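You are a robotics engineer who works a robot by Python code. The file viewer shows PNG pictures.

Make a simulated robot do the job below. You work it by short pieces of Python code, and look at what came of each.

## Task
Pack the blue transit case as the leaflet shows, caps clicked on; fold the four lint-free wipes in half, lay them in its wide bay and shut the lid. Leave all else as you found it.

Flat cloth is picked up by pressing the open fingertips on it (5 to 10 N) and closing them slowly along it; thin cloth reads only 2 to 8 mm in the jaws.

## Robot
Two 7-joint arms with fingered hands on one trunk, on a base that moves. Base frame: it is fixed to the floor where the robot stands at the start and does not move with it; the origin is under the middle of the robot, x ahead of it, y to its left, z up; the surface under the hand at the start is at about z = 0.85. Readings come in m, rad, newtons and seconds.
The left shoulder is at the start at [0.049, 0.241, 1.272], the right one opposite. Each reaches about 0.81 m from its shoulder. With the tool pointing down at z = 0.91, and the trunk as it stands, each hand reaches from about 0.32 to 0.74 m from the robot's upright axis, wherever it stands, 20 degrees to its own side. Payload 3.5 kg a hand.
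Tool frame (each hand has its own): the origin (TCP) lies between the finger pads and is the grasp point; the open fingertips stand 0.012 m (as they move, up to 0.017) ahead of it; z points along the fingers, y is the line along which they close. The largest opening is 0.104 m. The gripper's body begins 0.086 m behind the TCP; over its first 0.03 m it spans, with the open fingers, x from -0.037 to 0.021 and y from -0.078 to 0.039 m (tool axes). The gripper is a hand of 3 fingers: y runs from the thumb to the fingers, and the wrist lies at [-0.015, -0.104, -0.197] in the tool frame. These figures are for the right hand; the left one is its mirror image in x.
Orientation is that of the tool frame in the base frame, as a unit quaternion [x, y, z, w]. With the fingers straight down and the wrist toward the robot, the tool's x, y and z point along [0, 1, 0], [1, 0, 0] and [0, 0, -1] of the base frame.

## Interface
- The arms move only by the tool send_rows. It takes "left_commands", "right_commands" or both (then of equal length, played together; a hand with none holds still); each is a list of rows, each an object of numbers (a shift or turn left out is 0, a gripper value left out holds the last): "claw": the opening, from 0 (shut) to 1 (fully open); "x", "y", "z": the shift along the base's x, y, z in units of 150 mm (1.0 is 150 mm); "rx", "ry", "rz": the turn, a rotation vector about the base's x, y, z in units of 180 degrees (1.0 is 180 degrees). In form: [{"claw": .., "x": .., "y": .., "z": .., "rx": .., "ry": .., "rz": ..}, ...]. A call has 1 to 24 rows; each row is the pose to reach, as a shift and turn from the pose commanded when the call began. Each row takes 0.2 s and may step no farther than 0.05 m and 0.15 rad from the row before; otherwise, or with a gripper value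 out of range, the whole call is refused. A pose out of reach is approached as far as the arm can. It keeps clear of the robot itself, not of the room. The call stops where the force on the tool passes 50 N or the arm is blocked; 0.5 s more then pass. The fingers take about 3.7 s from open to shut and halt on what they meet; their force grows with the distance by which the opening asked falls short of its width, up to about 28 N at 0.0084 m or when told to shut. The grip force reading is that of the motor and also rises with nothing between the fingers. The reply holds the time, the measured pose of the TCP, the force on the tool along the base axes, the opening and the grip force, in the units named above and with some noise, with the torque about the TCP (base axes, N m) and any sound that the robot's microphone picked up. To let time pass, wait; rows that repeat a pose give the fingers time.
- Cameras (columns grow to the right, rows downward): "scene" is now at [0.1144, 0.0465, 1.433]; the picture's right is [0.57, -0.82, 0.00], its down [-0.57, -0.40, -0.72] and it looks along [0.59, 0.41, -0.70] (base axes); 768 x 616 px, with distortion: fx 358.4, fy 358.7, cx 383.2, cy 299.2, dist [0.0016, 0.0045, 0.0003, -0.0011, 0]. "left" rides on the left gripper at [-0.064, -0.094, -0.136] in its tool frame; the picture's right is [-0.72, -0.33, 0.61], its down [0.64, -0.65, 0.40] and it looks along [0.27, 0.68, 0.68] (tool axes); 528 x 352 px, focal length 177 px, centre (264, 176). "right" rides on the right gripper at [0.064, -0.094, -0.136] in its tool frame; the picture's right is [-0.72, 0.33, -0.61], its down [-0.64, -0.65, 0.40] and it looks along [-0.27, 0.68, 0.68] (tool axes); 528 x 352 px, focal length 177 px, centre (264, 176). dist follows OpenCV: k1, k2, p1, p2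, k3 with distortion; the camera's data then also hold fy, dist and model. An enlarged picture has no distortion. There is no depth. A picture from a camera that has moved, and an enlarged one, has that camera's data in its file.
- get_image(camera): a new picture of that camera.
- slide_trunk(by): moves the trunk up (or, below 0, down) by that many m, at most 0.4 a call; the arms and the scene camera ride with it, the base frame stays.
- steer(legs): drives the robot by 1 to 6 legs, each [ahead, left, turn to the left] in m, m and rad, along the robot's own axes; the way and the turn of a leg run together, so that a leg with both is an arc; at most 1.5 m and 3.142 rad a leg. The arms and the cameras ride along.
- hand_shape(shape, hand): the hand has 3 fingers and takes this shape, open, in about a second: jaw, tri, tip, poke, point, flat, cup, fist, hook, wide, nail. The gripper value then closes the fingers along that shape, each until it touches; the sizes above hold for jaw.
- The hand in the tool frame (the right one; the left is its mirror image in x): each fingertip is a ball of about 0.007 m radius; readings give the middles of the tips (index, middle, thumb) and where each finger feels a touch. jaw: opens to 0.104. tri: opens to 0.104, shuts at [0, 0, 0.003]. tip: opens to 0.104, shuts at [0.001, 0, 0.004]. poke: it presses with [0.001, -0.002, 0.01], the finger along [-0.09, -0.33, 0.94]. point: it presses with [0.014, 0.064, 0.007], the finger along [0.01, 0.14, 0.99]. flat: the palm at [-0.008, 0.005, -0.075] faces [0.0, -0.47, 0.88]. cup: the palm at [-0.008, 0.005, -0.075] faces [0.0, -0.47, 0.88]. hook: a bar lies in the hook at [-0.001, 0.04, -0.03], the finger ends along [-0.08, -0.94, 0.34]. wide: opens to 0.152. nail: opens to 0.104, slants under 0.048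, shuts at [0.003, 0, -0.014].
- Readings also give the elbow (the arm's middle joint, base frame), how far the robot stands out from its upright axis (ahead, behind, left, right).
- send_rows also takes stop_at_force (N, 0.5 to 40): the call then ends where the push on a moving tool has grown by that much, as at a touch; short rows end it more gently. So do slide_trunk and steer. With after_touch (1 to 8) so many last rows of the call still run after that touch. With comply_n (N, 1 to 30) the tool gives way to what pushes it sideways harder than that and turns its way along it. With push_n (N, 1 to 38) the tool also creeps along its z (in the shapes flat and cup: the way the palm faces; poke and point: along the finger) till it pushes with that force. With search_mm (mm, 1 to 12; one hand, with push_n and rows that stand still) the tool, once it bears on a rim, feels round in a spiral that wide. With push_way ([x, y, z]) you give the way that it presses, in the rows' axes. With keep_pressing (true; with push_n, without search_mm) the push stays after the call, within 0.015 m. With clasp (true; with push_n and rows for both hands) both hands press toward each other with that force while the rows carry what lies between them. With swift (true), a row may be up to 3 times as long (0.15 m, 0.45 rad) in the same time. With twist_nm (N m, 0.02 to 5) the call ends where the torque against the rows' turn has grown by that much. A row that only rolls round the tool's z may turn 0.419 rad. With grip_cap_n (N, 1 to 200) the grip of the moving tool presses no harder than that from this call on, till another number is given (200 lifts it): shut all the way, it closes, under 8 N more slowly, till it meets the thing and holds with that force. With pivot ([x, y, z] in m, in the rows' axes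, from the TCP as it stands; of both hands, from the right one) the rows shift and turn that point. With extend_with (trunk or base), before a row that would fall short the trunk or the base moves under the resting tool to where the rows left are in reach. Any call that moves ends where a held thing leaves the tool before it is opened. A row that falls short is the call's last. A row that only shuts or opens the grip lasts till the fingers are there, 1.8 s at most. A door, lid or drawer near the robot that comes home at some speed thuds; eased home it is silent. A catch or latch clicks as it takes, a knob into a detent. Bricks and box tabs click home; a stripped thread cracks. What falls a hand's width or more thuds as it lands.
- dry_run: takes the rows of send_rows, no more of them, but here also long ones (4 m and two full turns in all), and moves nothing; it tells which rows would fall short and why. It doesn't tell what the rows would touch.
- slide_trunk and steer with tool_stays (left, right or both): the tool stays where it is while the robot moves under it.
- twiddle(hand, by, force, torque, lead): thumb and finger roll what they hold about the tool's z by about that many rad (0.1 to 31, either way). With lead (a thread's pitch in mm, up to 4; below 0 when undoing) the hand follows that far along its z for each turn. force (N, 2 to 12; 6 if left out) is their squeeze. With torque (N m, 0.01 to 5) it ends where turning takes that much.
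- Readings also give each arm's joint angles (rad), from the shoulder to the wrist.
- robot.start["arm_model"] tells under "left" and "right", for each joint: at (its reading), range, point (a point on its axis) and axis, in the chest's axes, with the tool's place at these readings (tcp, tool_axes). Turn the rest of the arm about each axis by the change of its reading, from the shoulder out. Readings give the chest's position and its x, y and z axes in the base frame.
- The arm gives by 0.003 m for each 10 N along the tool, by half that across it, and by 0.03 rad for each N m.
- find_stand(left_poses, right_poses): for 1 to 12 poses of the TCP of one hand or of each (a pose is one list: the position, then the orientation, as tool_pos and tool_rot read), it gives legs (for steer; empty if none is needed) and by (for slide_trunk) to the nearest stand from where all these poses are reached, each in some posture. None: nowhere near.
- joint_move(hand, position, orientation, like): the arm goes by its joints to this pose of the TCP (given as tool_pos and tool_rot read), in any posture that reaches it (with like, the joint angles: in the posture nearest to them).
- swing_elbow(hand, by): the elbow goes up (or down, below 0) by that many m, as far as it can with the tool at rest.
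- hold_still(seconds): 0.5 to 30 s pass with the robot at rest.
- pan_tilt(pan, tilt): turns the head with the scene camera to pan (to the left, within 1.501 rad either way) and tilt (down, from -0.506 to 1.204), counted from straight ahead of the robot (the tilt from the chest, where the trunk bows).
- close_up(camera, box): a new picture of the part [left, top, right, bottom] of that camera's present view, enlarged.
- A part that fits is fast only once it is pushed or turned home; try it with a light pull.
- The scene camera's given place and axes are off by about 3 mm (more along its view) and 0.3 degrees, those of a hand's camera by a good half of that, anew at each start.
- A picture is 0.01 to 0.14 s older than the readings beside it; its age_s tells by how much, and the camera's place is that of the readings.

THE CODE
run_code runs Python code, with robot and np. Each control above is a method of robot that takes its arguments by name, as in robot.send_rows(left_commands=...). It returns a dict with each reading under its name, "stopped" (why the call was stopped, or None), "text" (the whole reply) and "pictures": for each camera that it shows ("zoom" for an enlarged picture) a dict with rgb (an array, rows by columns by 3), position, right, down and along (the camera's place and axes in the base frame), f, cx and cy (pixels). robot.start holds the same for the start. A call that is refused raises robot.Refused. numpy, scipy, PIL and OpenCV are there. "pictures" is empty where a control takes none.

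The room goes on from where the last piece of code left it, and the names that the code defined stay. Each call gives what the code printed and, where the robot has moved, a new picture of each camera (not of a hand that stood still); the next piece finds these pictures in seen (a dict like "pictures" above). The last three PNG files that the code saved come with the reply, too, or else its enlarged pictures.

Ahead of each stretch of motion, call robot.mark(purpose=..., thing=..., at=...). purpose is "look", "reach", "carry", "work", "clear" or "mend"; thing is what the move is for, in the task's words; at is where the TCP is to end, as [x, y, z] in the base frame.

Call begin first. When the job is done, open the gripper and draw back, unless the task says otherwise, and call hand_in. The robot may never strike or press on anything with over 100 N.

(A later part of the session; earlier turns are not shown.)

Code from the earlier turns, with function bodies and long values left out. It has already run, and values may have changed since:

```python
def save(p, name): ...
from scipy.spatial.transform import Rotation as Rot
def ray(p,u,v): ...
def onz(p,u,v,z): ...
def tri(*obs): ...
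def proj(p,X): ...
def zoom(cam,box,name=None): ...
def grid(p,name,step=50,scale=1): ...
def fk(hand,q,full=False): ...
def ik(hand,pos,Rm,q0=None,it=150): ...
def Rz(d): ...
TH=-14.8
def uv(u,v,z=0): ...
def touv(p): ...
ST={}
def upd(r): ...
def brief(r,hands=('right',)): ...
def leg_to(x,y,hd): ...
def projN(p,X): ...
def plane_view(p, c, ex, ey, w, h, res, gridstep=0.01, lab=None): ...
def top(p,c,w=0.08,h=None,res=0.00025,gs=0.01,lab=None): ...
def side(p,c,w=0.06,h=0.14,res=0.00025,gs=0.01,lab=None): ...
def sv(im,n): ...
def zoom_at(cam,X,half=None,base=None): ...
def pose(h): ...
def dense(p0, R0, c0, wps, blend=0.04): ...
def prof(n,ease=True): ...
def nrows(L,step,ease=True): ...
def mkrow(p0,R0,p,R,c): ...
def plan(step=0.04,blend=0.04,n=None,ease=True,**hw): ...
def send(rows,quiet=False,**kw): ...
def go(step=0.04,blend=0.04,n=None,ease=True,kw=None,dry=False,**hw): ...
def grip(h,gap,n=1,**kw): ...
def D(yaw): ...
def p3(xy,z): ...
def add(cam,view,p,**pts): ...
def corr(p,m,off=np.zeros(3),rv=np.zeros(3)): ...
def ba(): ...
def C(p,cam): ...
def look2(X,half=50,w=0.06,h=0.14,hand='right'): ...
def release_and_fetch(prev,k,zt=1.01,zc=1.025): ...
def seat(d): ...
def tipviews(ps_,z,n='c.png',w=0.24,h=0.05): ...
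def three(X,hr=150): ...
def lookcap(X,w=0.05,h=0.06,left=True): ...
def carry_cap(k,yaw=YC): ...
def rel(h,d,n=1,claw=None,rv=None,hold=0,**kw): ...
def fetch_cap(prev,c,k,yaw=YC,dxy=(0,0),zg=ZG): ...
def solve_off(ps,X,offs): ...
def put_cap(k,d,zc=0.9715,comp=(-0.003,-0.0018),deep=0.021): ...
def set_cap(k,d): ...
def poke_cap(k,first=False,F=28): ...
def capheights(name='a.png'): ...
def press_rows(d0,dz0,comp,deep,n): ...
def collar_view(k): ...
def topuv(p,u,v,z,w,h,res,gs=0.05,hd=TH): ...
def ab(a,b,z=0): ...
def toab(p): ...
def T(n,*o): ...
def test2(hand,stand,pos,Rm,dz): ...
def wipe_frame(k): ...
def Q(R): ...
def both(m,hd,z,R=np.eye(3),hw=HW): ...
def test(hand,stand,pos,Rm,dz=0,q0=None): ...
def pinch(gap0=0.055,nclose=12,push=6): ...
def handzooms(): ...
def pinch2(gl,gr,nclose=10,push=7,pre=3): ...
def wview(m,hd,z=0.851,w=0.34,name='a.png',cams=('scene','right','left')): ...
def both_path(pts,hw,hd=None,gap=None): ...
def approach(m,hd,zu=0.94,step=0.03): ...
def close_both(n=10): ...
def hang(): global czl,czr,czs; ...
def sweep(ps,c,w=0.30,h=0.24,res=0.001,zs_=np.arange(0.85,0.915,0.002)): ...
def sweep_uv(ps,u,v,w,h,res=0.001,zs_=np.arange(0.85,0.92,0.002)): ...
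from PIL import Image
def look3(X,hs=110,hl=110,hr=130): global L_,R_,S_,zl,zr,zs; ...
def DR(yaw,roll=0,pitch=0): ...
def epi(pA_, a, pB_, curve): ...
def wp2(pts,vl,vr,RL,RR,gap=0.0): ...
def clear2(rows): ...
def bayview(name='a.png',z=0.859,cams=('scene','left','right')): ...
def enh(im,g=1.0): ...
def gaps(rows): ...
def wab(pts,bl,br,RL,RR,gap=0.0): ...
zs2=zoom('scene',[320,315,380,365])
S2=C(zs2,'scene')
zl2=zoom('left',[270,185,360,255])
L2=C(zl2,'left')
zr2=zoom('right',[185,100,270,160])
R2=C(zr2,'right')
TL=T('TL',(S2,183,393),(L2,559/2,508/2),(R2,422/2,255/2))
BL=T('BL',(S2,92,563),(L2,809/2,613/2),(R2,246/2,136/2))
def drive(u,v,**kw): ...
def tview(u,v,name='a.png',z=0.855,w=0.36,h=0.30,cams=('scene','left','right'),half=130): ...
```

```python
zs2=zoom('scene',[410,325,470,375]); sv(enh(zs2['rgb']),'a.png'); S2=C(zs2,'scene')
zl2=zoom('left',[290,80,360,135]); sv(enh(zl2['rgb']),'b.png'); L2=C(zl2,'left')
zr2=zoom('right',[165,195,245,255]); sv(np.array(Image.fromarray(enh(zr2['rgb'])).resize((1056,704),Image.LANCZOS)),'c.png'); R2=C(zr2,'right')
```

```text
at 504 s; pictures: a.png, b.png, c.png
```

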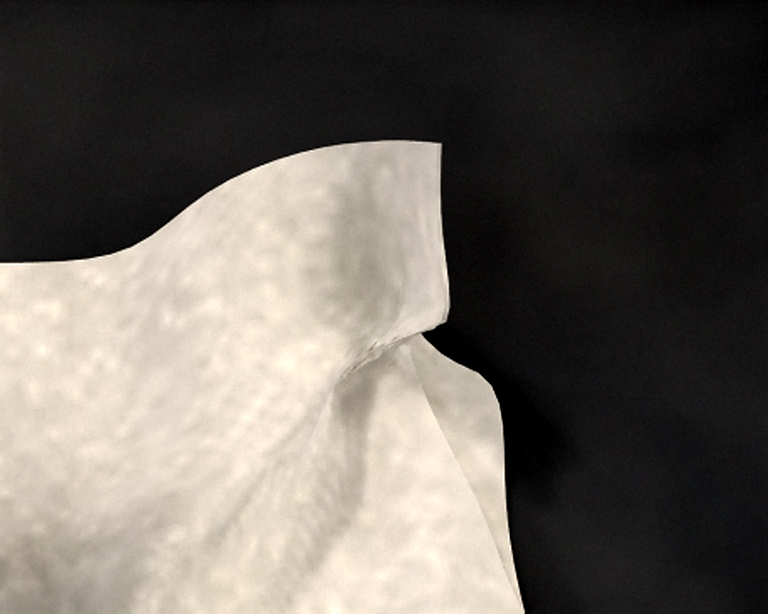

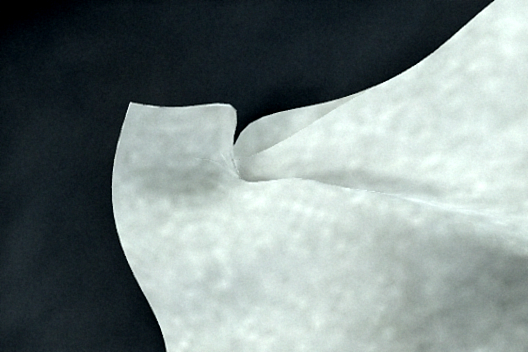

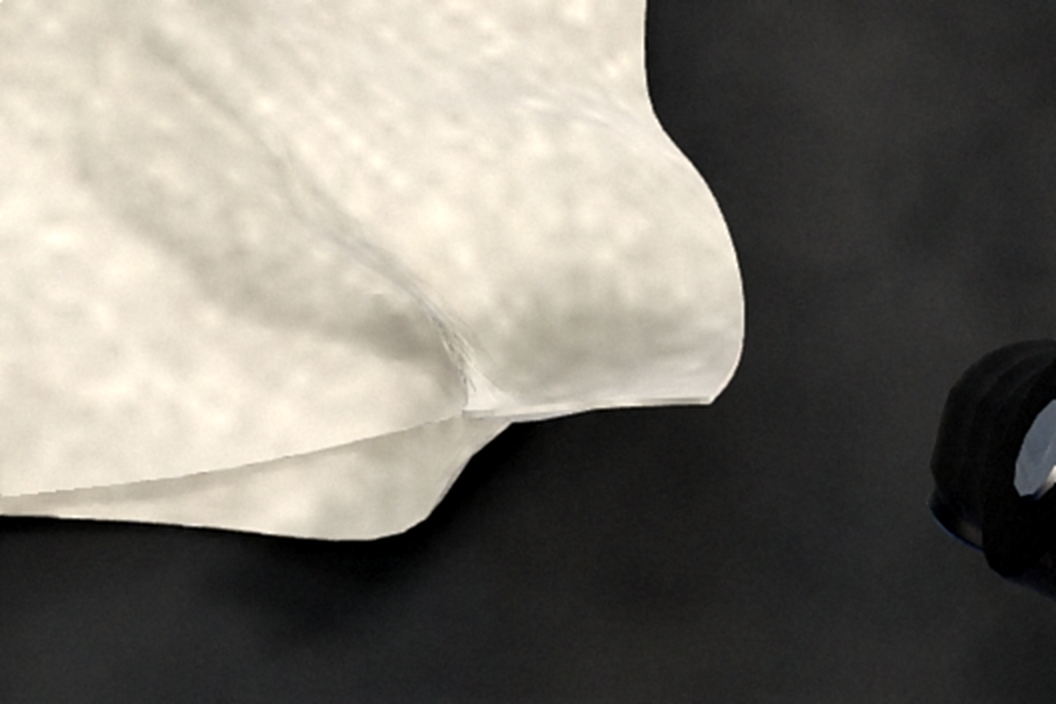

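```python
T('D',(S2,442,143),(L2,130,102),(R2,711/2,404/2))
T('Dk',(S2,448,320),(L2,234,107))
T('notch',(S2,340,380),(L2,240,180))
T('low',(S2,492,385),(L2,252,121),(R2,425/2,520/2))
T('low2',(S2,423,335),(R2,512/2,422/2))
zs3=zoom('scene',[305,330,365,385]); sv(enh(zs3['rgb']),'a.png'); S3=C(zs3,'scene')
zl3=zoom('left',[295,195,385,270]); sv(enh(zl3['rgb']),'b.png'); L3=C(zl3,'left')
```

```text
D [0.9597 0.5894 0.8845] ab [0.725  0.8618 0.8845] uv [0.7773 0.815  0.8845] [0.0003, 0.0006, 0.0006]
Dk [0.9389 0.5945 0.8693] ab [0.7036 0.8601 0.8693] uv [0.7559 0.8146 0.8693] [0.0001, 0.0001]
notch [0.9432 0.6071 0.8561] ab [0.7037 0.8735 0.8561] uv [0.7568 0.8279 0.8561] [0.0022, 0.0022]
low [0.9377 0.5864 0.8528] ab [0.7051 0.8521 0.8528] uv [0.7568 0.8065 0.8528] [0.001, 0.0015, 0.0022]
low2 [0.9486 0.5941 0.8552] ab [0.713  0.8628 0.8552] uv [0.7654 0.8167 0.8552] [0.0019, 0.0019]
at 504 s; pictures: a.png, b.png
```

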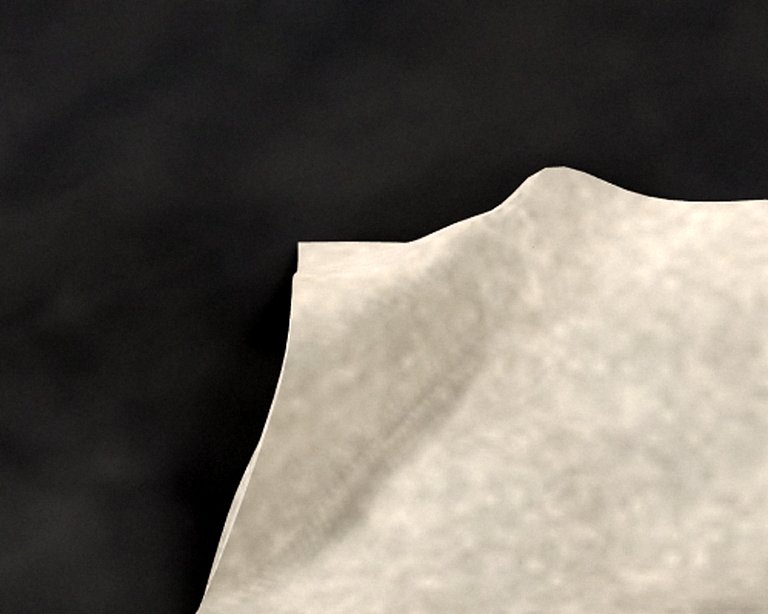

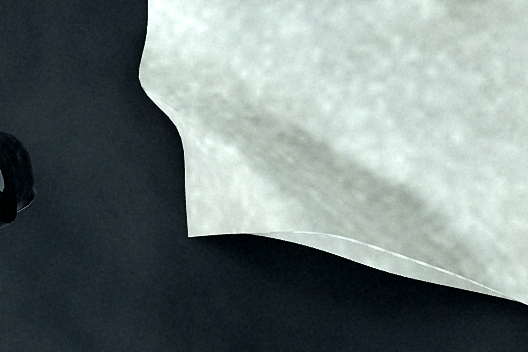

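```python
def pinch_approach(pl,pr,RLp,RRp,gap=0.03,zu=0.905,step=0.03,push=6.0):
    W=dict(left=[(p3(pl,zu),RLp,gap),(pl,RLp,gap)],right=[(p3(pr,zu),RRp,gap),(pr,RRp,gap)])
    rows=plan(step=step,blend=0.025,**W); c=clear2(rows)
    t=robot.dry_run(left_commands=rows['left'],right_commands=rows['right'])['text']; print(len(rows['left']),min(c),t)
    if not(t.startswith('every') and min(c)>0.07): return False
    send(rows)
    T0={h:np.array(ST[h+'_wrist_torque']) for h in('left','right')}
    rr=[dict(claw=gap/0.104)]*3
    send({'left':rr,'right':rr},push_n=push)
    for h in T0: print(h,ST[h+'_fingertips'],np.round((np.array(ST[h+'_wrist_torque'])-T0[h])@pose(h)[1],3))
    return True
RLp=DR(-80,0,-0.5); RRp=DR(80,0,-0.5)
pl=uv(0.746,0.996,0.866); pr=uv(0.748,0.846,0.866)
robot.mark(purpose='reach',thing='folded white wipe',at=list(map(float,pr)))
ok=pinch_approach(pl,pr,RLp,RRp)
look3(uv(0.73,0.92,0.86),hs=90,hl=100,hr=100)
```

```text
8 0.11 every row is in reach
left fingertips at the last pose, as now bent (base frame): [[0.968, 0.752, 0.862], [0.985, 0.75, 0.862], [0.978, 0.795, 0.863]]
right fingertips at the last pose, as now bent (base frame): [[0.943, 0.649, 0.862], [0.958, 0.642, 0.862], [0.93, 0.606, 0.863]]
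t=505.9 stop=None | left pos [0.976  0.7724 0.8657] F [ 0.2 -0.4  0.5] T [0.12 0.02 0.01] gap 0.0299 gf 0.0 | right pos [0.9389 0.6271 0.8661] F [-0.1  0.   0.9] T [-0.08  0.   -0.01] gap 0.0292 gf 0.1
t=507.1 stop=None | left pos [0.9758 0.7715 0.8628] F [0.  1.5 8.3] T [-0.07  0.03  0.01] gap 0.0295 gf 0.1 | right pos [0.939  0.6272 0.863 ] F [-0.8  0.   6.1] T [-0.2  -0.02 -0.03] gap 0.0295 gf 0.1
left [[-0.0059, 0.0204, 0.0041], [0.011, 0.021, 0.0044], [0.0009, -0.0235, 0.003]] [-0.19   0.006 -0.   ]
right [[0.0059, 0.0219, 0.0035], [-0.0116, 0.0217, 0.0039], [-0.0001, -0.0235, 0.0034]] [ 0.1   -0.069  0.02 ]
at 507 s; pictures: scene, right, left, a.png, b.png, c.png
```

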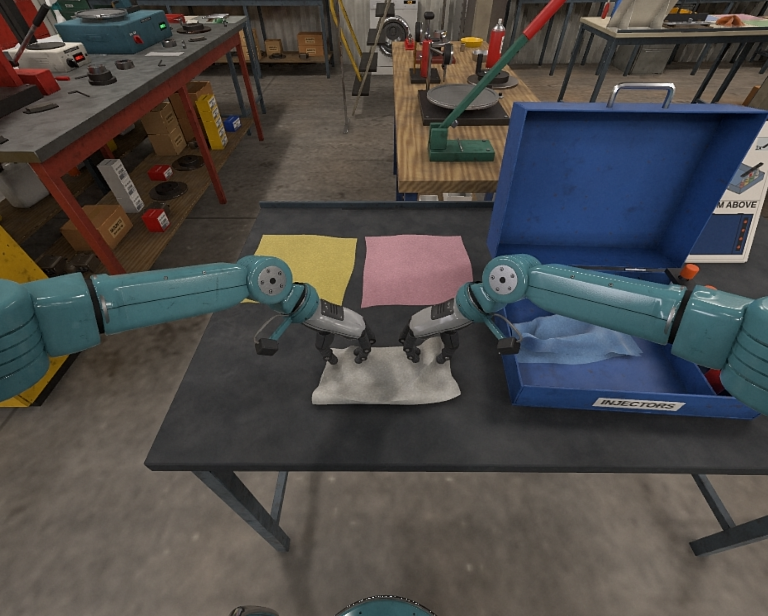

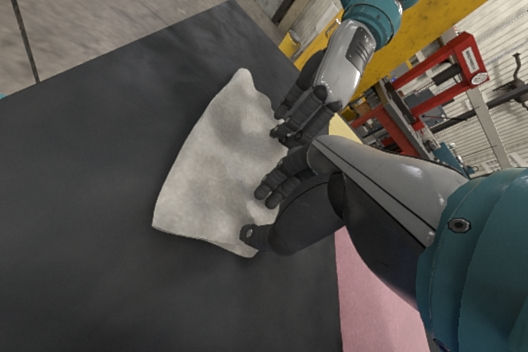

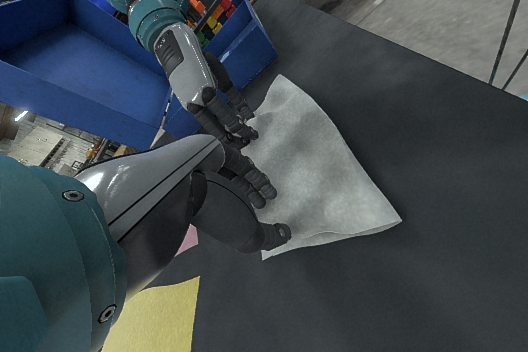

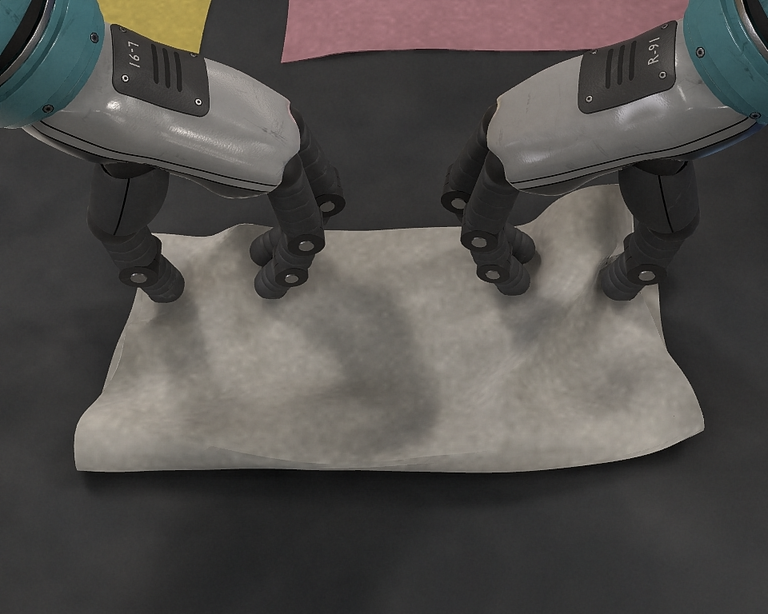

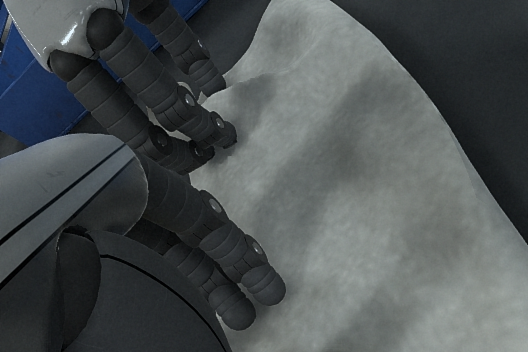

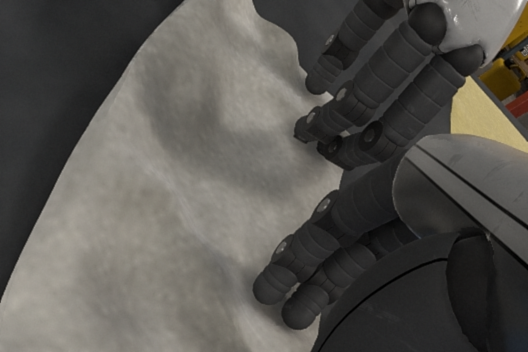

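```python
robot.mark(purpose='work',thing='folded white wipe, pinch both layers',at=list(map(float,pr)))
T0=np.array([0.12,0.02,0.01])
rv=pose('left')[1][:,0]*np.radians(-1.8)
print(Rot.from_rotvec(rv).apply(pose('left')[1][:,1]))
r=rel('left',[0,0,0],n=1,rv=rv,hold=2,push_n=6.0); print(np.round((np.array(ST['left_wrist_torque'])-T0)@pose('left')[1],3))
def close2(shift=0.008,push=6.0,n=4):
    rows={}
    for h in('left','right'):
        y=pose(h)[1][:,1].copy(); y[2]=0
        rows[h]=[dict(claw=0.0,x=float(y[0]*shift*min(1,(i+1)/3)/0.15),y=float(y[1]*shift*min(1,(i+1)/3)/0.15)) for i in range(n)]
    r=send(rows,push_n=push); print(ST['left_fingertips'],ST['right_fingertips']); return r
```

```text
[-0.082  -0.9962  0.0293]
t=508.2 stop=None | left pos [0.976  0.7723 0.8637] F [0.9 0.5 6.5] T [ 0.21 -0.02 -0.02] gap 0.0281 gf 0.1
[0.093 0.032 0.031]
at 508 s; pictures: scene
```

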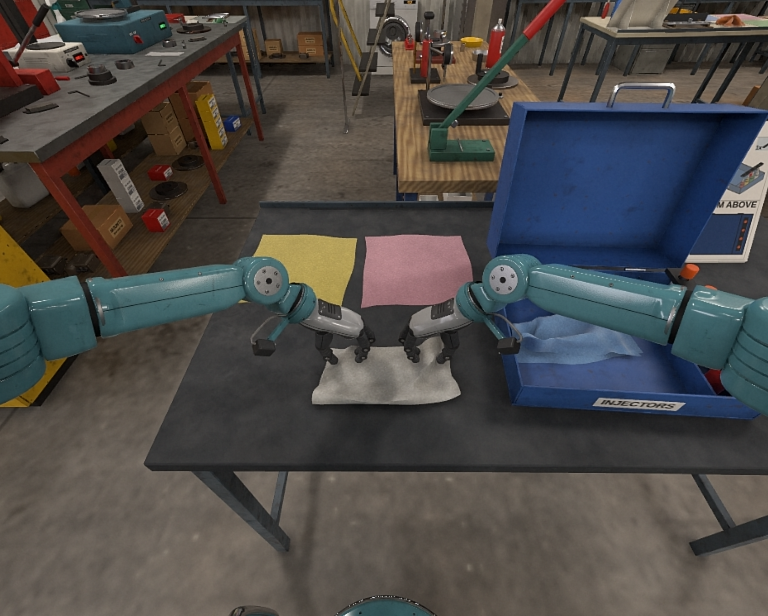

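```python
r=close2()
pl_,pr_=pose('left'),pose('right'); print(touv(pl_[0]),touv(pr_[0]))
W=dict(left=[(pl_[0]+[0,0,0.045],pl_[1],0.0)],right=[(pr_[0]+[0,0,0.045],pr_[1],0.0)])
r=go(step=0.015,**W)
look3(uv(0.73,0.92,0.88),hs=90,hl=100,hr=100)
```

```text
t=509.6 stop=None | left pos [0.9745 0.7627 0.8638] F [-0.1 -1.4  3.8] T [-0.05 -0.05  0.01] gap 0.0047 gf 14.1 | right pos [0.9432 0.6356 0.8644] F [0.7 3.  6.3] T [-0.01 -0.04  0.05] gap 0.0000 gf 5.1
[[-0.0066, 0.0034, 0.004], [0.0112, 0.0043, 0.0051], [-0.0003, -0.0198, 0.0029]] [[0.0075, 0.005, 0.0046], [-0.0109, 0.0082, 0.0061], [0.0004, -0.0121, 0.0039]]
[0.7473 0.9863 0.8638] [0.7495 0.8554 0.8644]
t=511.1 stop=None | left pos [0.9747 0.765  0.9055] F [ 0.3 -0.4 -0.5] T [ 0.03  0.07 -0.05] gap 0.0000 gf 28.0 | right pos [0.9427 0.634  0.9056] F [-0.6  0.6 -0.6] T [-0.04 -0.09 -0.06] gap 0.0000 gf 27.4
at 511 s; pictures: scene, right, left, a.png, b.png, c.png
```

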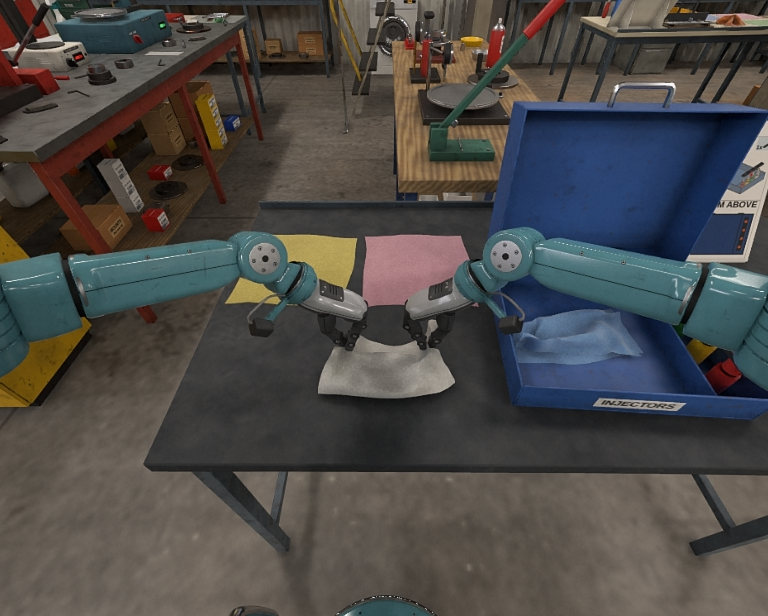

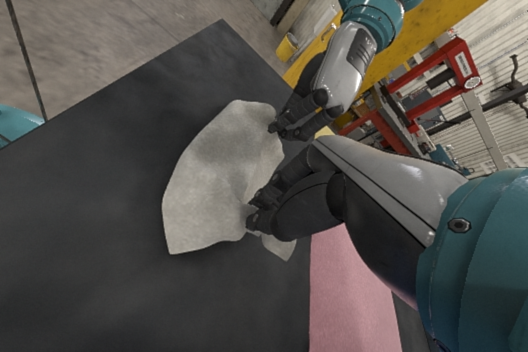

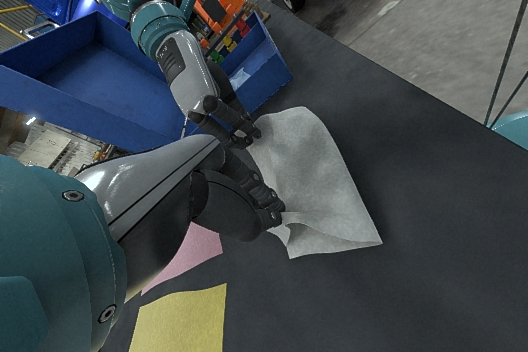

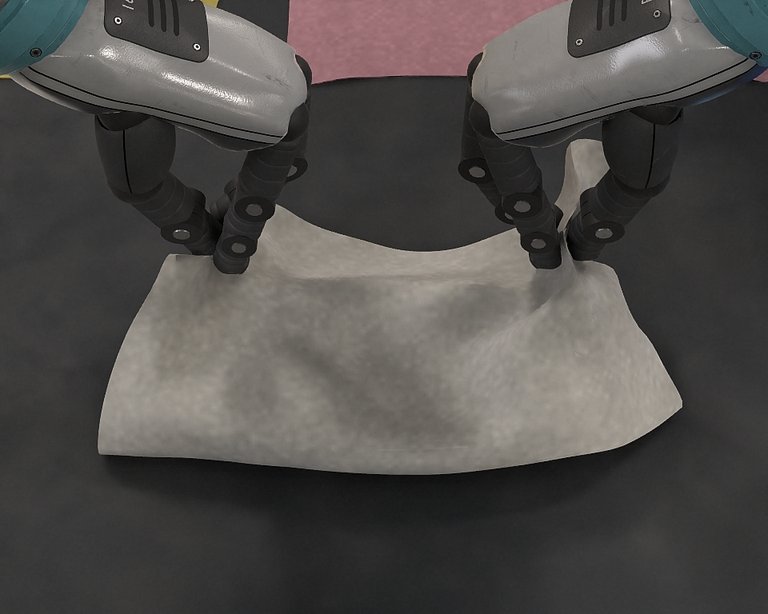

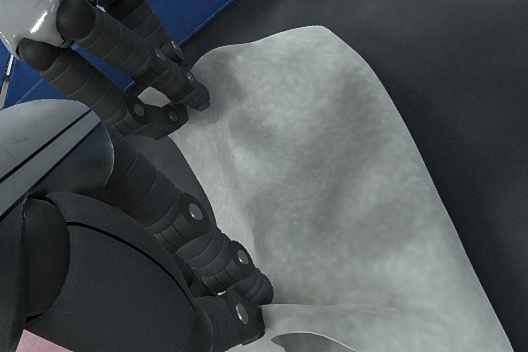

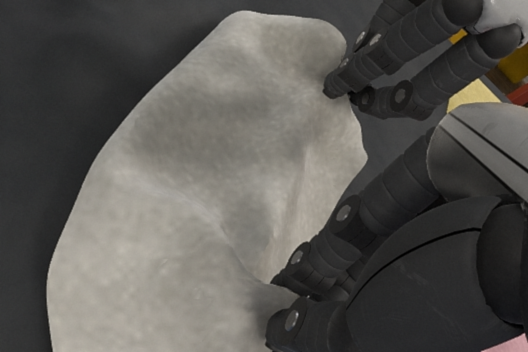

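```python
zl2=zoom('left',[245,185,395,275]); sv(np.array(Image.fromarray(enh(zl2['rgb'])).resize((1056,704),Image.LANCZOS)),'b.png'); L2=C(zl2,'left')
zr2=zoom('right',[155,170,310,275]); sv(np.array(Image.fromarray(enh(zr2['rgb'])).resize((1056,704),Image.LANCZOS)),'c.png'); R2=C(zr2,'right')
print(ST['left_fingertips'],ST['right_fingertips'])
pl1=C(seen['left'],'left')
for z in (0.852,0.87,0.885): print(z,touv(onz(pl1,289,258,z)))
```

```text
[[-0.0072, -0.0001, 0.0027], [0.0104, -0.0052, 0.0017], [0.0018, -0.0069, 0.0022]] [[0.0061, 0.0033, 0.004], [-0.0108, 0.0053, 0.0039], [-0.0022, -0.0102, 0.0037]]
0.852 [0.771  1.0214 0.852 ]
0.87 [0.7611 1.0265 0.87  ]
0.885 [0.7529 1.0307 0.885 ]
at 511 s; pictures: b.png, c.png
```

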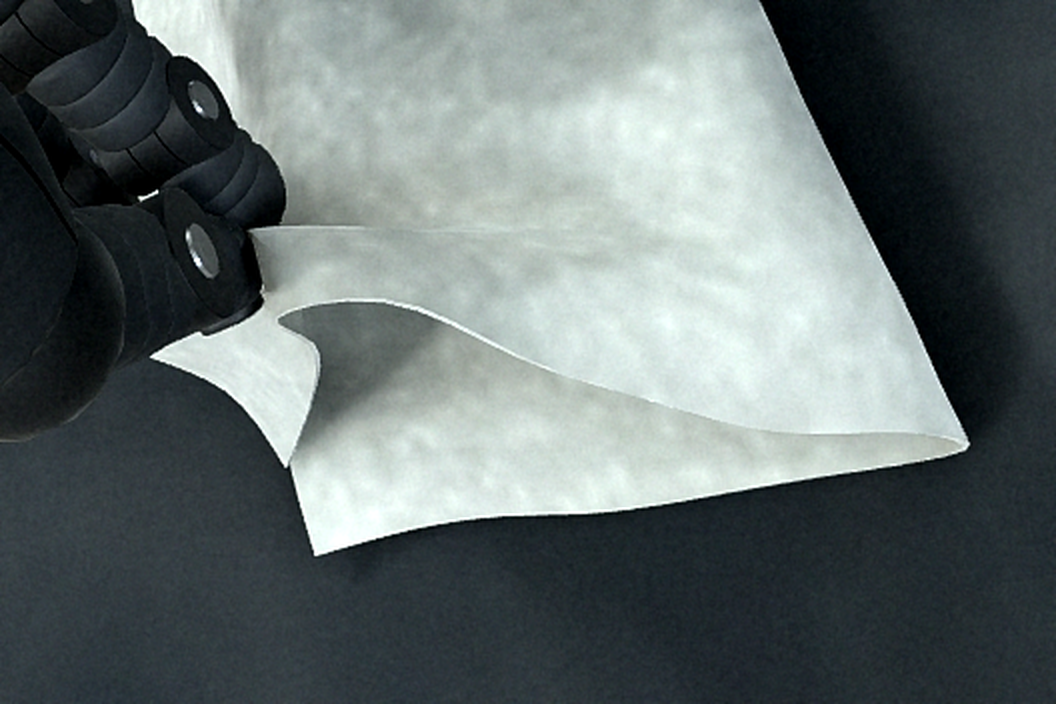

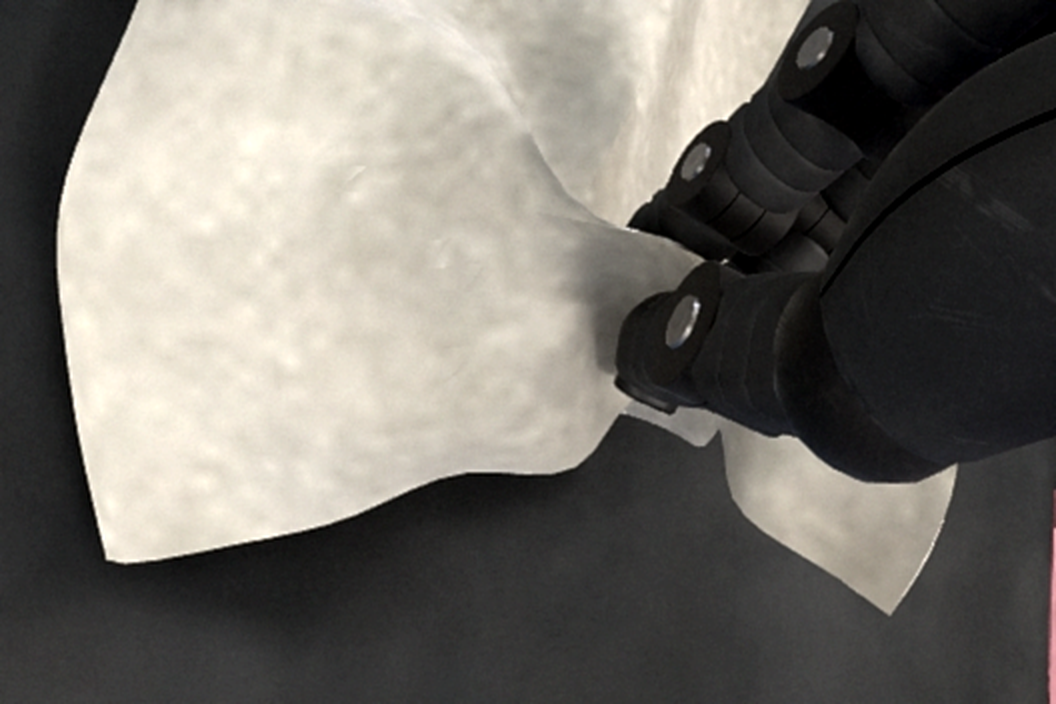

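```python
robot.mark(purpose='mend',thing='folded white wipe, pinch both layers at the left',at=list(map(float,uv(0.746,0.986,0.864))))
RLp=DR(-80,0,0.6)
W=dict(left=[(uv(0.746,0.988,0.872),RLp,0.0)],right=[(uv(0.749,0.857,0.869),pose('right')[1],0.0)])
r=go(step=0.014,**W)
grip('left',0.04)
r=go(left=[(uv(0.745,0.986,0.866),RLp,0.04)],n=1)
T0=np.array(ST['left_wrist_torque'])
grip('left',0.04,n=3,push_n=7.0); print(ST['left_fingertips'],np.round((np.array(ST['left_wrist_torque'])-T0)@pose('left')[1],3))
zl2=zoom('left',[225,165,395,285]); save(zl2,'b.png'); zs=zoom_at('scene',uv(0.73,0.92,0.86),half=90); save(zs,'a.png')
```

```text
t=512.3 stop=None | left pos [0.9734 0.7637 0.8728] F [ 0.1 -0.3  0.5] T [ 0.09  0.01 -0.05] gap 0.0000 gf 27.8 | right pos [0.9428 0.6371 0.8688] F [-0.1  0.8  1.5] T [-0.23  0.   -0.01] gap 0.0000 gf 28.0
t=513.8 stop=None | left pos [0.974  0.7637 0.8723] F [-0.2 -0.5  0.4] T [ 0.12 -0.03  0.03] gap 0.0403 gf 0.2
t=514.5 stop=None | left pos [0.9718 0.7637 0.8659] F [0.2 0.1 0.6] T [0.03 0.03 0.  ] gap 0.0403 gf 0.0
t=515.7 stop=None | left pos [0.9717 0.7627 0.8627] F [-0.3 -0.1  7.9] T [-0.08  0.05 -0.03] gap 0.0400 gf 0.0
[[-0.0054, 0.0269, 0.0033], [0.011, 0.0255, 0.0038], [0.001, -0.028, 0.0033]] [-0.111 -0.01   0.03 ]
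at 516 s; pictures: scene, right, left, b.png, a.png
```

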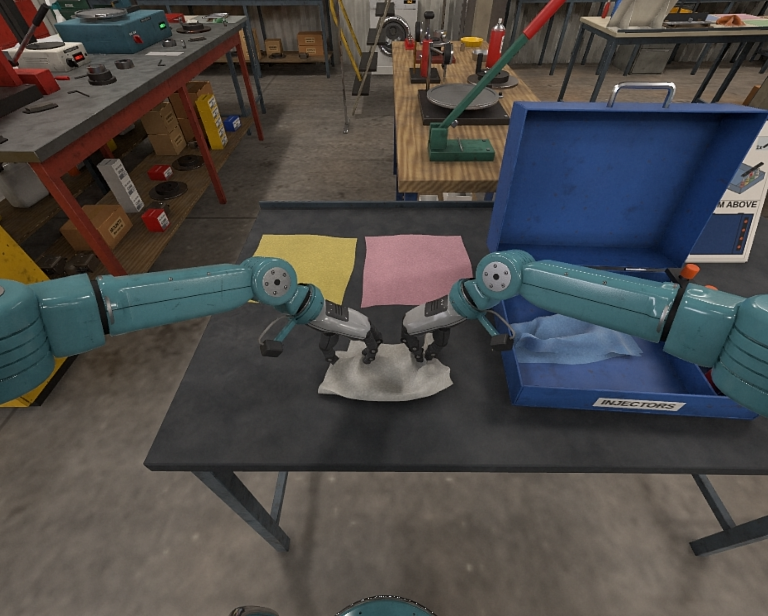

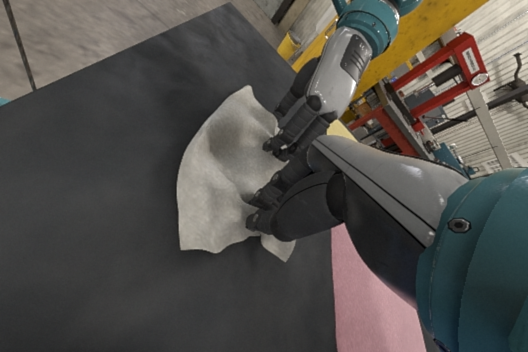

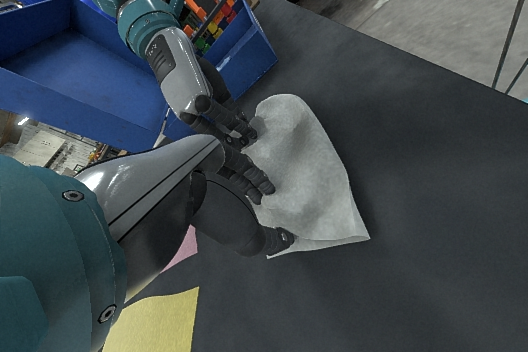

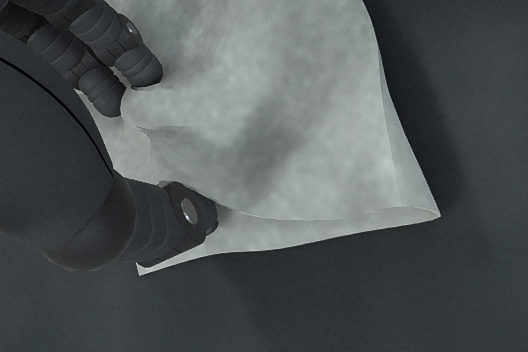

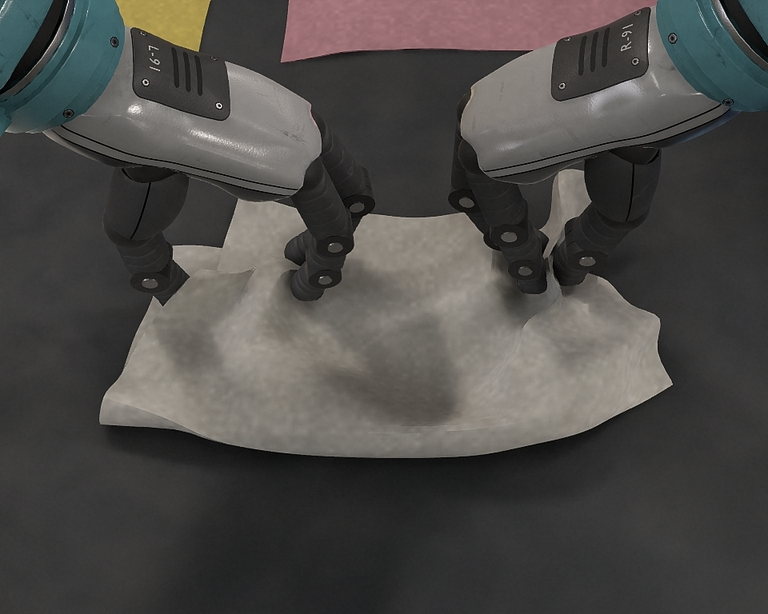

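```python
grip('left',0.0,n=3,push_n=7.0); print(ST['left_fingertips'])
pl_,pr_=pose('left'),pose('right'); print(touv(pl_[0]),touv(pr_[0]))
W=dict(left=[(p3(pl_[0],0.915),pl_[1],0.0)],right=[(p3(pr_[0],0.915),pr_[1],0.0)])
r=go(step=0.015,**W)
zs=zoom_at('scene',uv(0.73,0.92,0.88),half=90); save(zs,'a.png')
zl2=zoom('left',[235,175,395,285]); sv(enh(zl2['rgb']),'b.png'); L2=C(zl2,'left')
zr2=zoom('right',[155,170,310,275]); sv(enh(zr2['rgb']),'c.png'); R2=C(zr2,'right')
```

```text
t=518.4 stop=None | left pos [0.9718 0.7609 0.8627] F [-0.8 -3.3  6.7] T [-0.07  0.01 -0.01] gap 0.0011 gf 27.5
[[-0.0036, 0.0108, 0.0042], [0.011, 0.0098, 0.0027], [0.0003, -0.0028, 0.0036]]
[0.7452 0.9839 0.8627] [0.7486 0.8568 0.869 ]
t=519.8 stop=None | left pos [0.9713 0.7627 0.9111] F [-0.8 -3.  -0.1] T [-0.02  0.06 -0.04] gap 0.0007 gf 27.9 | right pos [0.9429 0.6379 0.915 ] F [ 0.9  2.8 -0.4] T [ 0.04 -0.02 -0.03] gap 0.0000 gf 28.0
at 520 s; pictures: scene, right, left, a.png, b.png, c.png
```

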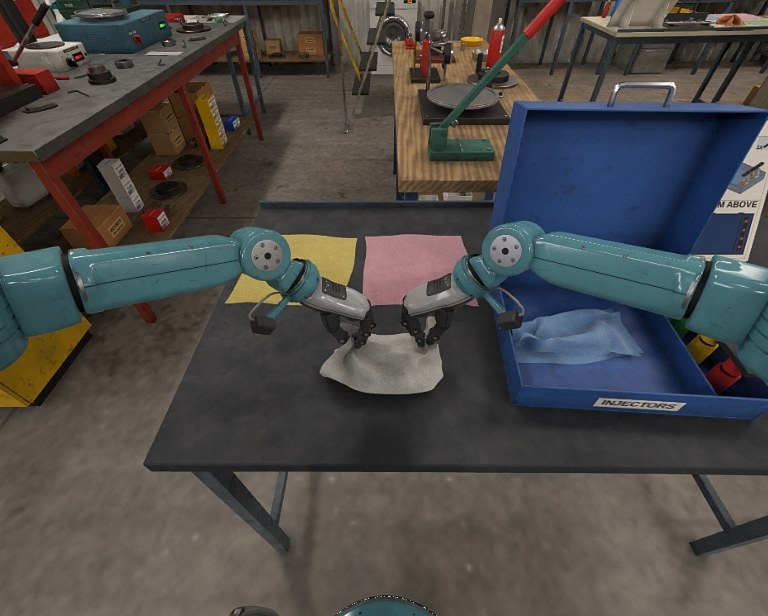

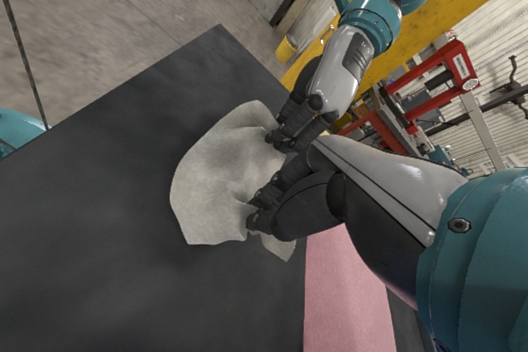

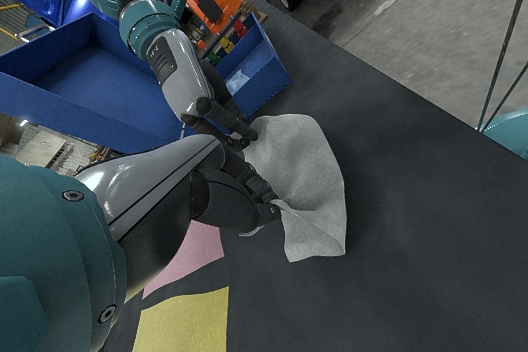

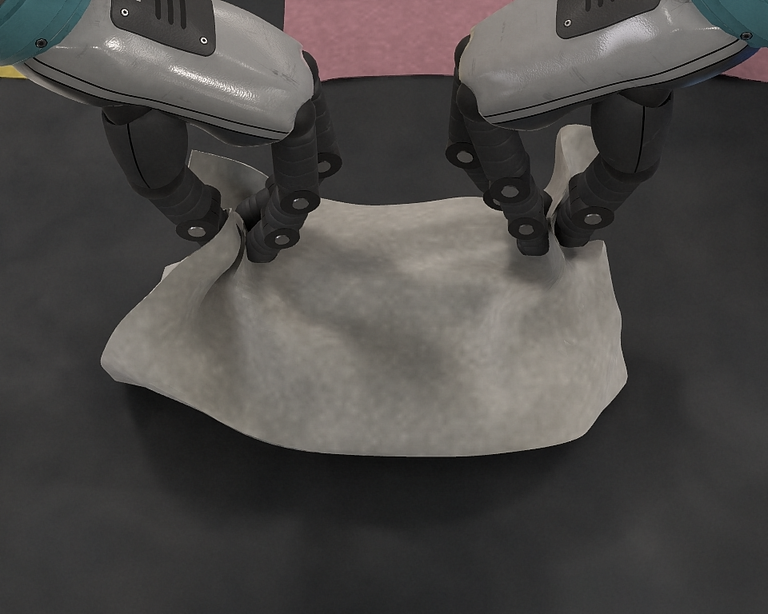

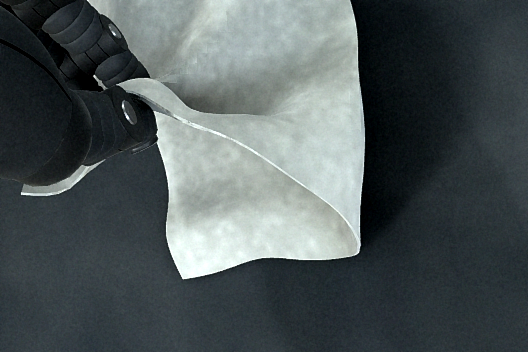

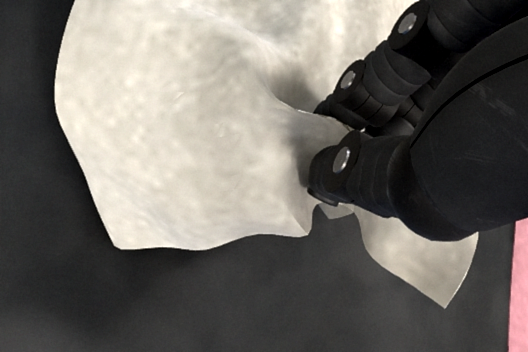

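```python
S_=C(zs,'scene')
T('topL',(S_,190,151),(L2,21,194))
T('lowL',(S_,165,267),(L2,183,279))
T('foldL',(S_,101,362),(L2,360,252))
T('D',(S_,590,126),(R2,445,308))
print('Kbit',[touv(onz(R2,330,218,z)) for z in (0.853,0.88,0.895,0.905)])
T('Rside',(S_,606,241),(R2,305,236))
T('foldR',(S_,627,378),(R2,118,247))
print(touv(pose('left')[0]),touv(pose('right')[0]))
zr3=zoom('right',[225,205,305,270]); sv(np.array(Image.fromarray(enh(zr3['rgb'])).resize((1056,704),Image.LANCZOS)),'c.png')
```

```text
topL [1.007  0.7706 0.9258] ab [0.7128 1.0487 0.9258] uv [0.7768 1.0022 0.9258] [0.0002, 0.0002]
lowL [1.0102 0.7886 0.8473] ab [0.7101 1.0668 0.8473] uv [0.7752 1.0205 0.8473] [0.0003, 0.0003]
foldL [0.9478 0.8225 0.876 ] ab [0.6403 1.0794 0.876 ] uv [0.7063 1.0374 0.876 ] [0.0012, 0.0012]
D [0.9994 0.5958 0.895 ] ab [0.7607 0.8805 0.895 ] uv [0.8141 0.8314 0.895 ] [0.0025, 0.0025]
Kbit [array([0.7848, 0.8587, 0.853 ]), array([0.7689, 0.8475, 0.88  ]), array([0.76  , 0.8412, 0.895 ]), array([0.7541, 0.8371, 0.905 ])]
Rside [0.9378 0.612  0.8997] ab [0.6971 0.8764 0.8997] uv [0.7504 0.8313 0.8997] [0.0002, 0.0002]
foldR [0.9005 0.6117 0.8535] ab [0.6618 0.8643 0.8535] uv [0.7144 0.8214 0.8535] [0.0001, 0.0001]
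[0.7442 0.9855 0.9111] [0.7487 0.8576 0.915 ]
at 520 s; pictures: c.png
```

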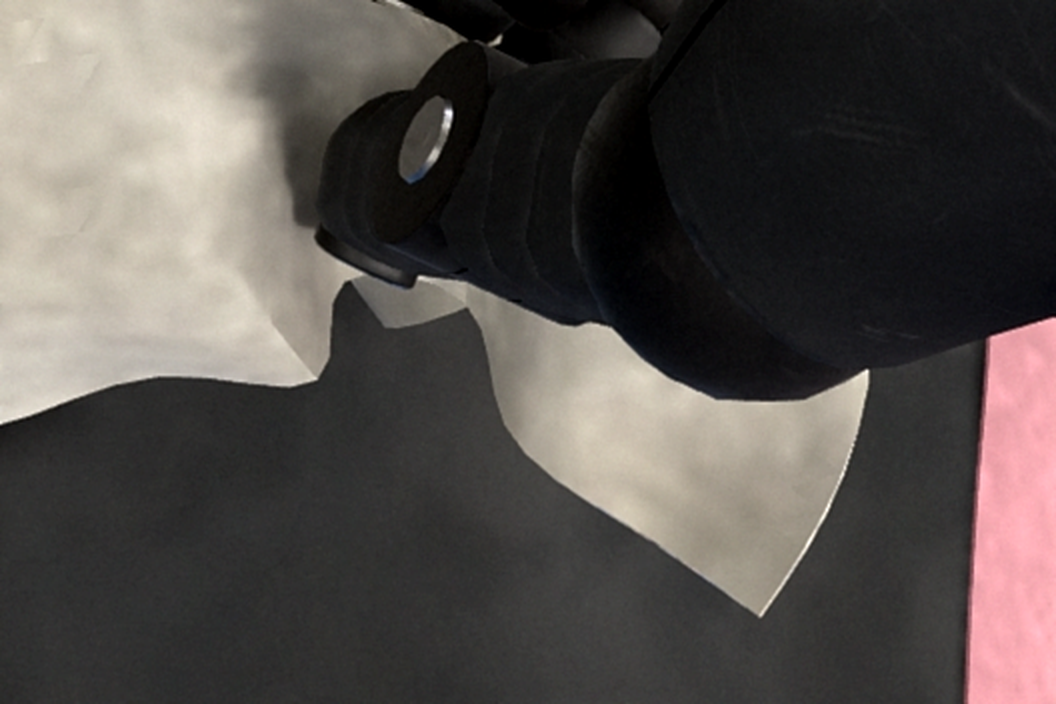

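```python
RLw,RRw=DR(-80,0,0),DR(80,0,0)
robot.mark(purpose='carry',thing='white wipe',at=list(map(float,uv(0.76,0.858,1.14))))
W=dict(left=[(uv(0.735,0.982,1.0),RLw,0.0),(uv(0.76,0.98,1.15),RLw,0.0)],right=[(uv(0.735,0.858,0.995),RRw,0.0),(uv(0.76,0.858,1.132),RRw,0.0)])
rows=plan(step=0.022,**W); print(min(clear2(rows)),gaps(rows))
t=robot.dry_run(left_commands=rows['left'],right_commands=rows['right'])['text']; print(len(rows['left']),t)
if t.startswith('every'):
    r=send(rows)
    look3(uv(0.74,0.92,1.02),hs=120,hl=120,hr=120)
```

```text
0.084 [0.128, 0.127, 0.126, 0.125, 0.124, 0.124, 0.124, 0.124, 0.123, 0.123, 0.123, 0.123, 0.123]
13 every row is in reach
left fingertips at the last pose, as now bent (base frame): [[0.981, 0.742, 1.146], [0.996, 0.743, 1.146], [0.987, 0.756, 1.148]]
right fingertips at the last pose, as now bent (base frame): [[0.95, 0.64, 1.128], [0.966, 0.634, 1.128], [0.951, 0.625, 1.128]]
t=523.2 stop=None | left pos [0.9851 0.754  1.1501] F [-0.3 -0.6  0.6] T [ 0.08 -0.02  0.01] gap 0.0007 gf 27.8 | right pos [0.9539 0.6351 1.132 ] F [0.6 0.6 0. ] T [-0.02  0.05  0.01] gap 0.0000 gf 27.9
at 523 s; pictures: scene, right, left, a.png, b.png, c.png
```

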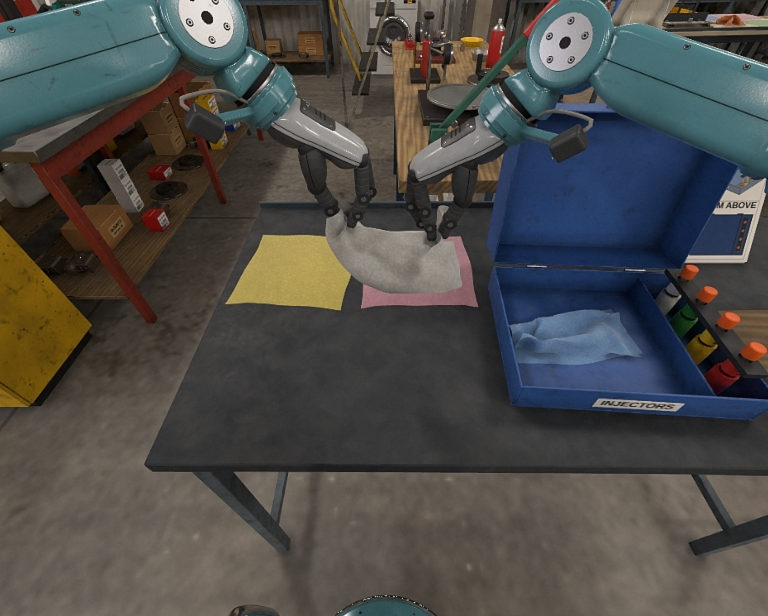

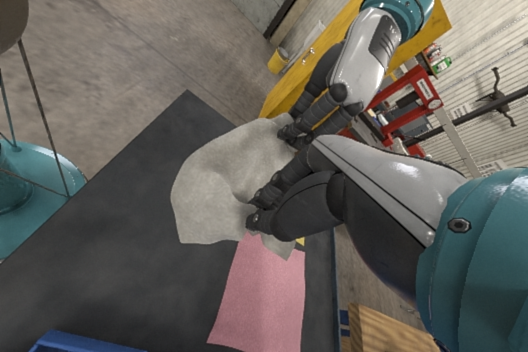

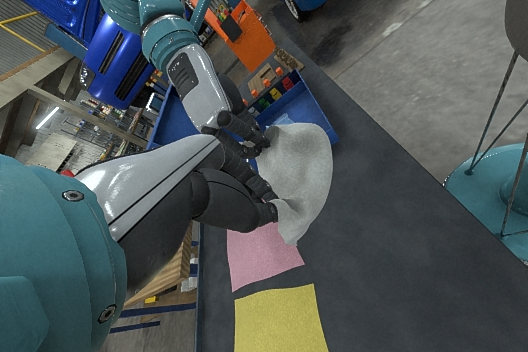

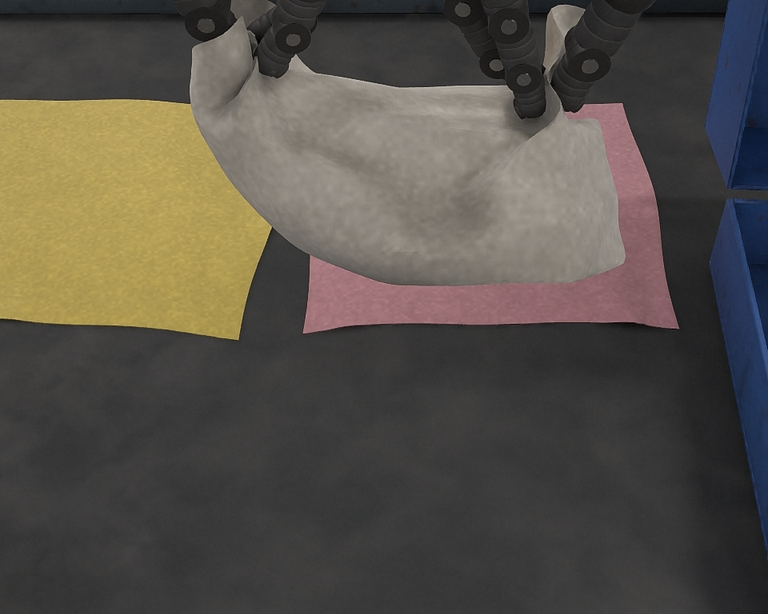

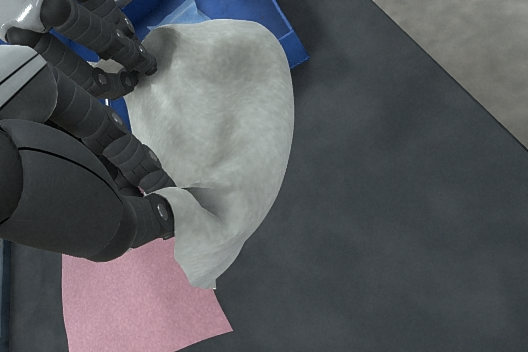

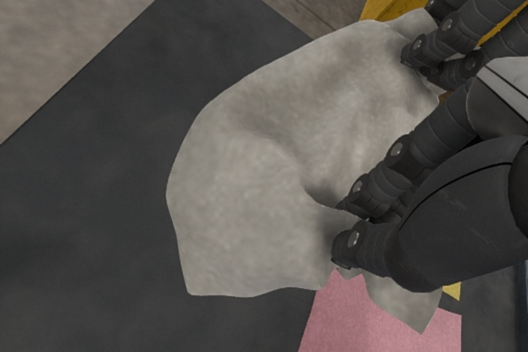

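```python
robot.mark(purpose='mend',thing='white wipe, take its top right corner alone',at=list(map(float,uv(0.74,0.85,0.885))))
W=dict(left=[(uv(0.71,0.98,0.99),RLw,0.0),(uv(0.745,0.98,0.915),RLw,0.0)],right=[(uv(0.705,0.858,0.965),RRw,0.0),(uv(0.74,0.858,0.885),RRw,0.0)])
r=go(step=0.025,**W)
grip('right',0.03)
r=go(right=[(uv(0.742,0.845,0.93),RRw,0.035)],step=0.018)
look3(uv(0.76,0.87,0.88),hs=80,hl=110,hr=90)
```

```text
t=526.2 stop=None | left pos [0.9712 0.7575 0.9147] F [-1.1 -1.6  0. ] T [ 0.05 -0.02  0.03] gap 0.0007 gf 28.0 | right pos [0.9351 0.641  0.8845] F [0.8 1.6 0.9] T [-0.04  0.02 -0.01] gap 0.0000 gf 28.4
t=527.2 stop=None | right pos [0.9346 0.6398 0.8844] F [0.1 0.  0.4] T [-0.05  0.03  0.02] gap 0.0299 gf 0.1
t=528.4 stop=None | right pos [0.9331 0.6272 0.9307] F [ 0.5  0.7 -0.5] T [-0.08  0.06  0.03] gap 0.0338 gf 0.1
at 528 s; pictures: scene, right, left, a.png, b.png, c.png
```

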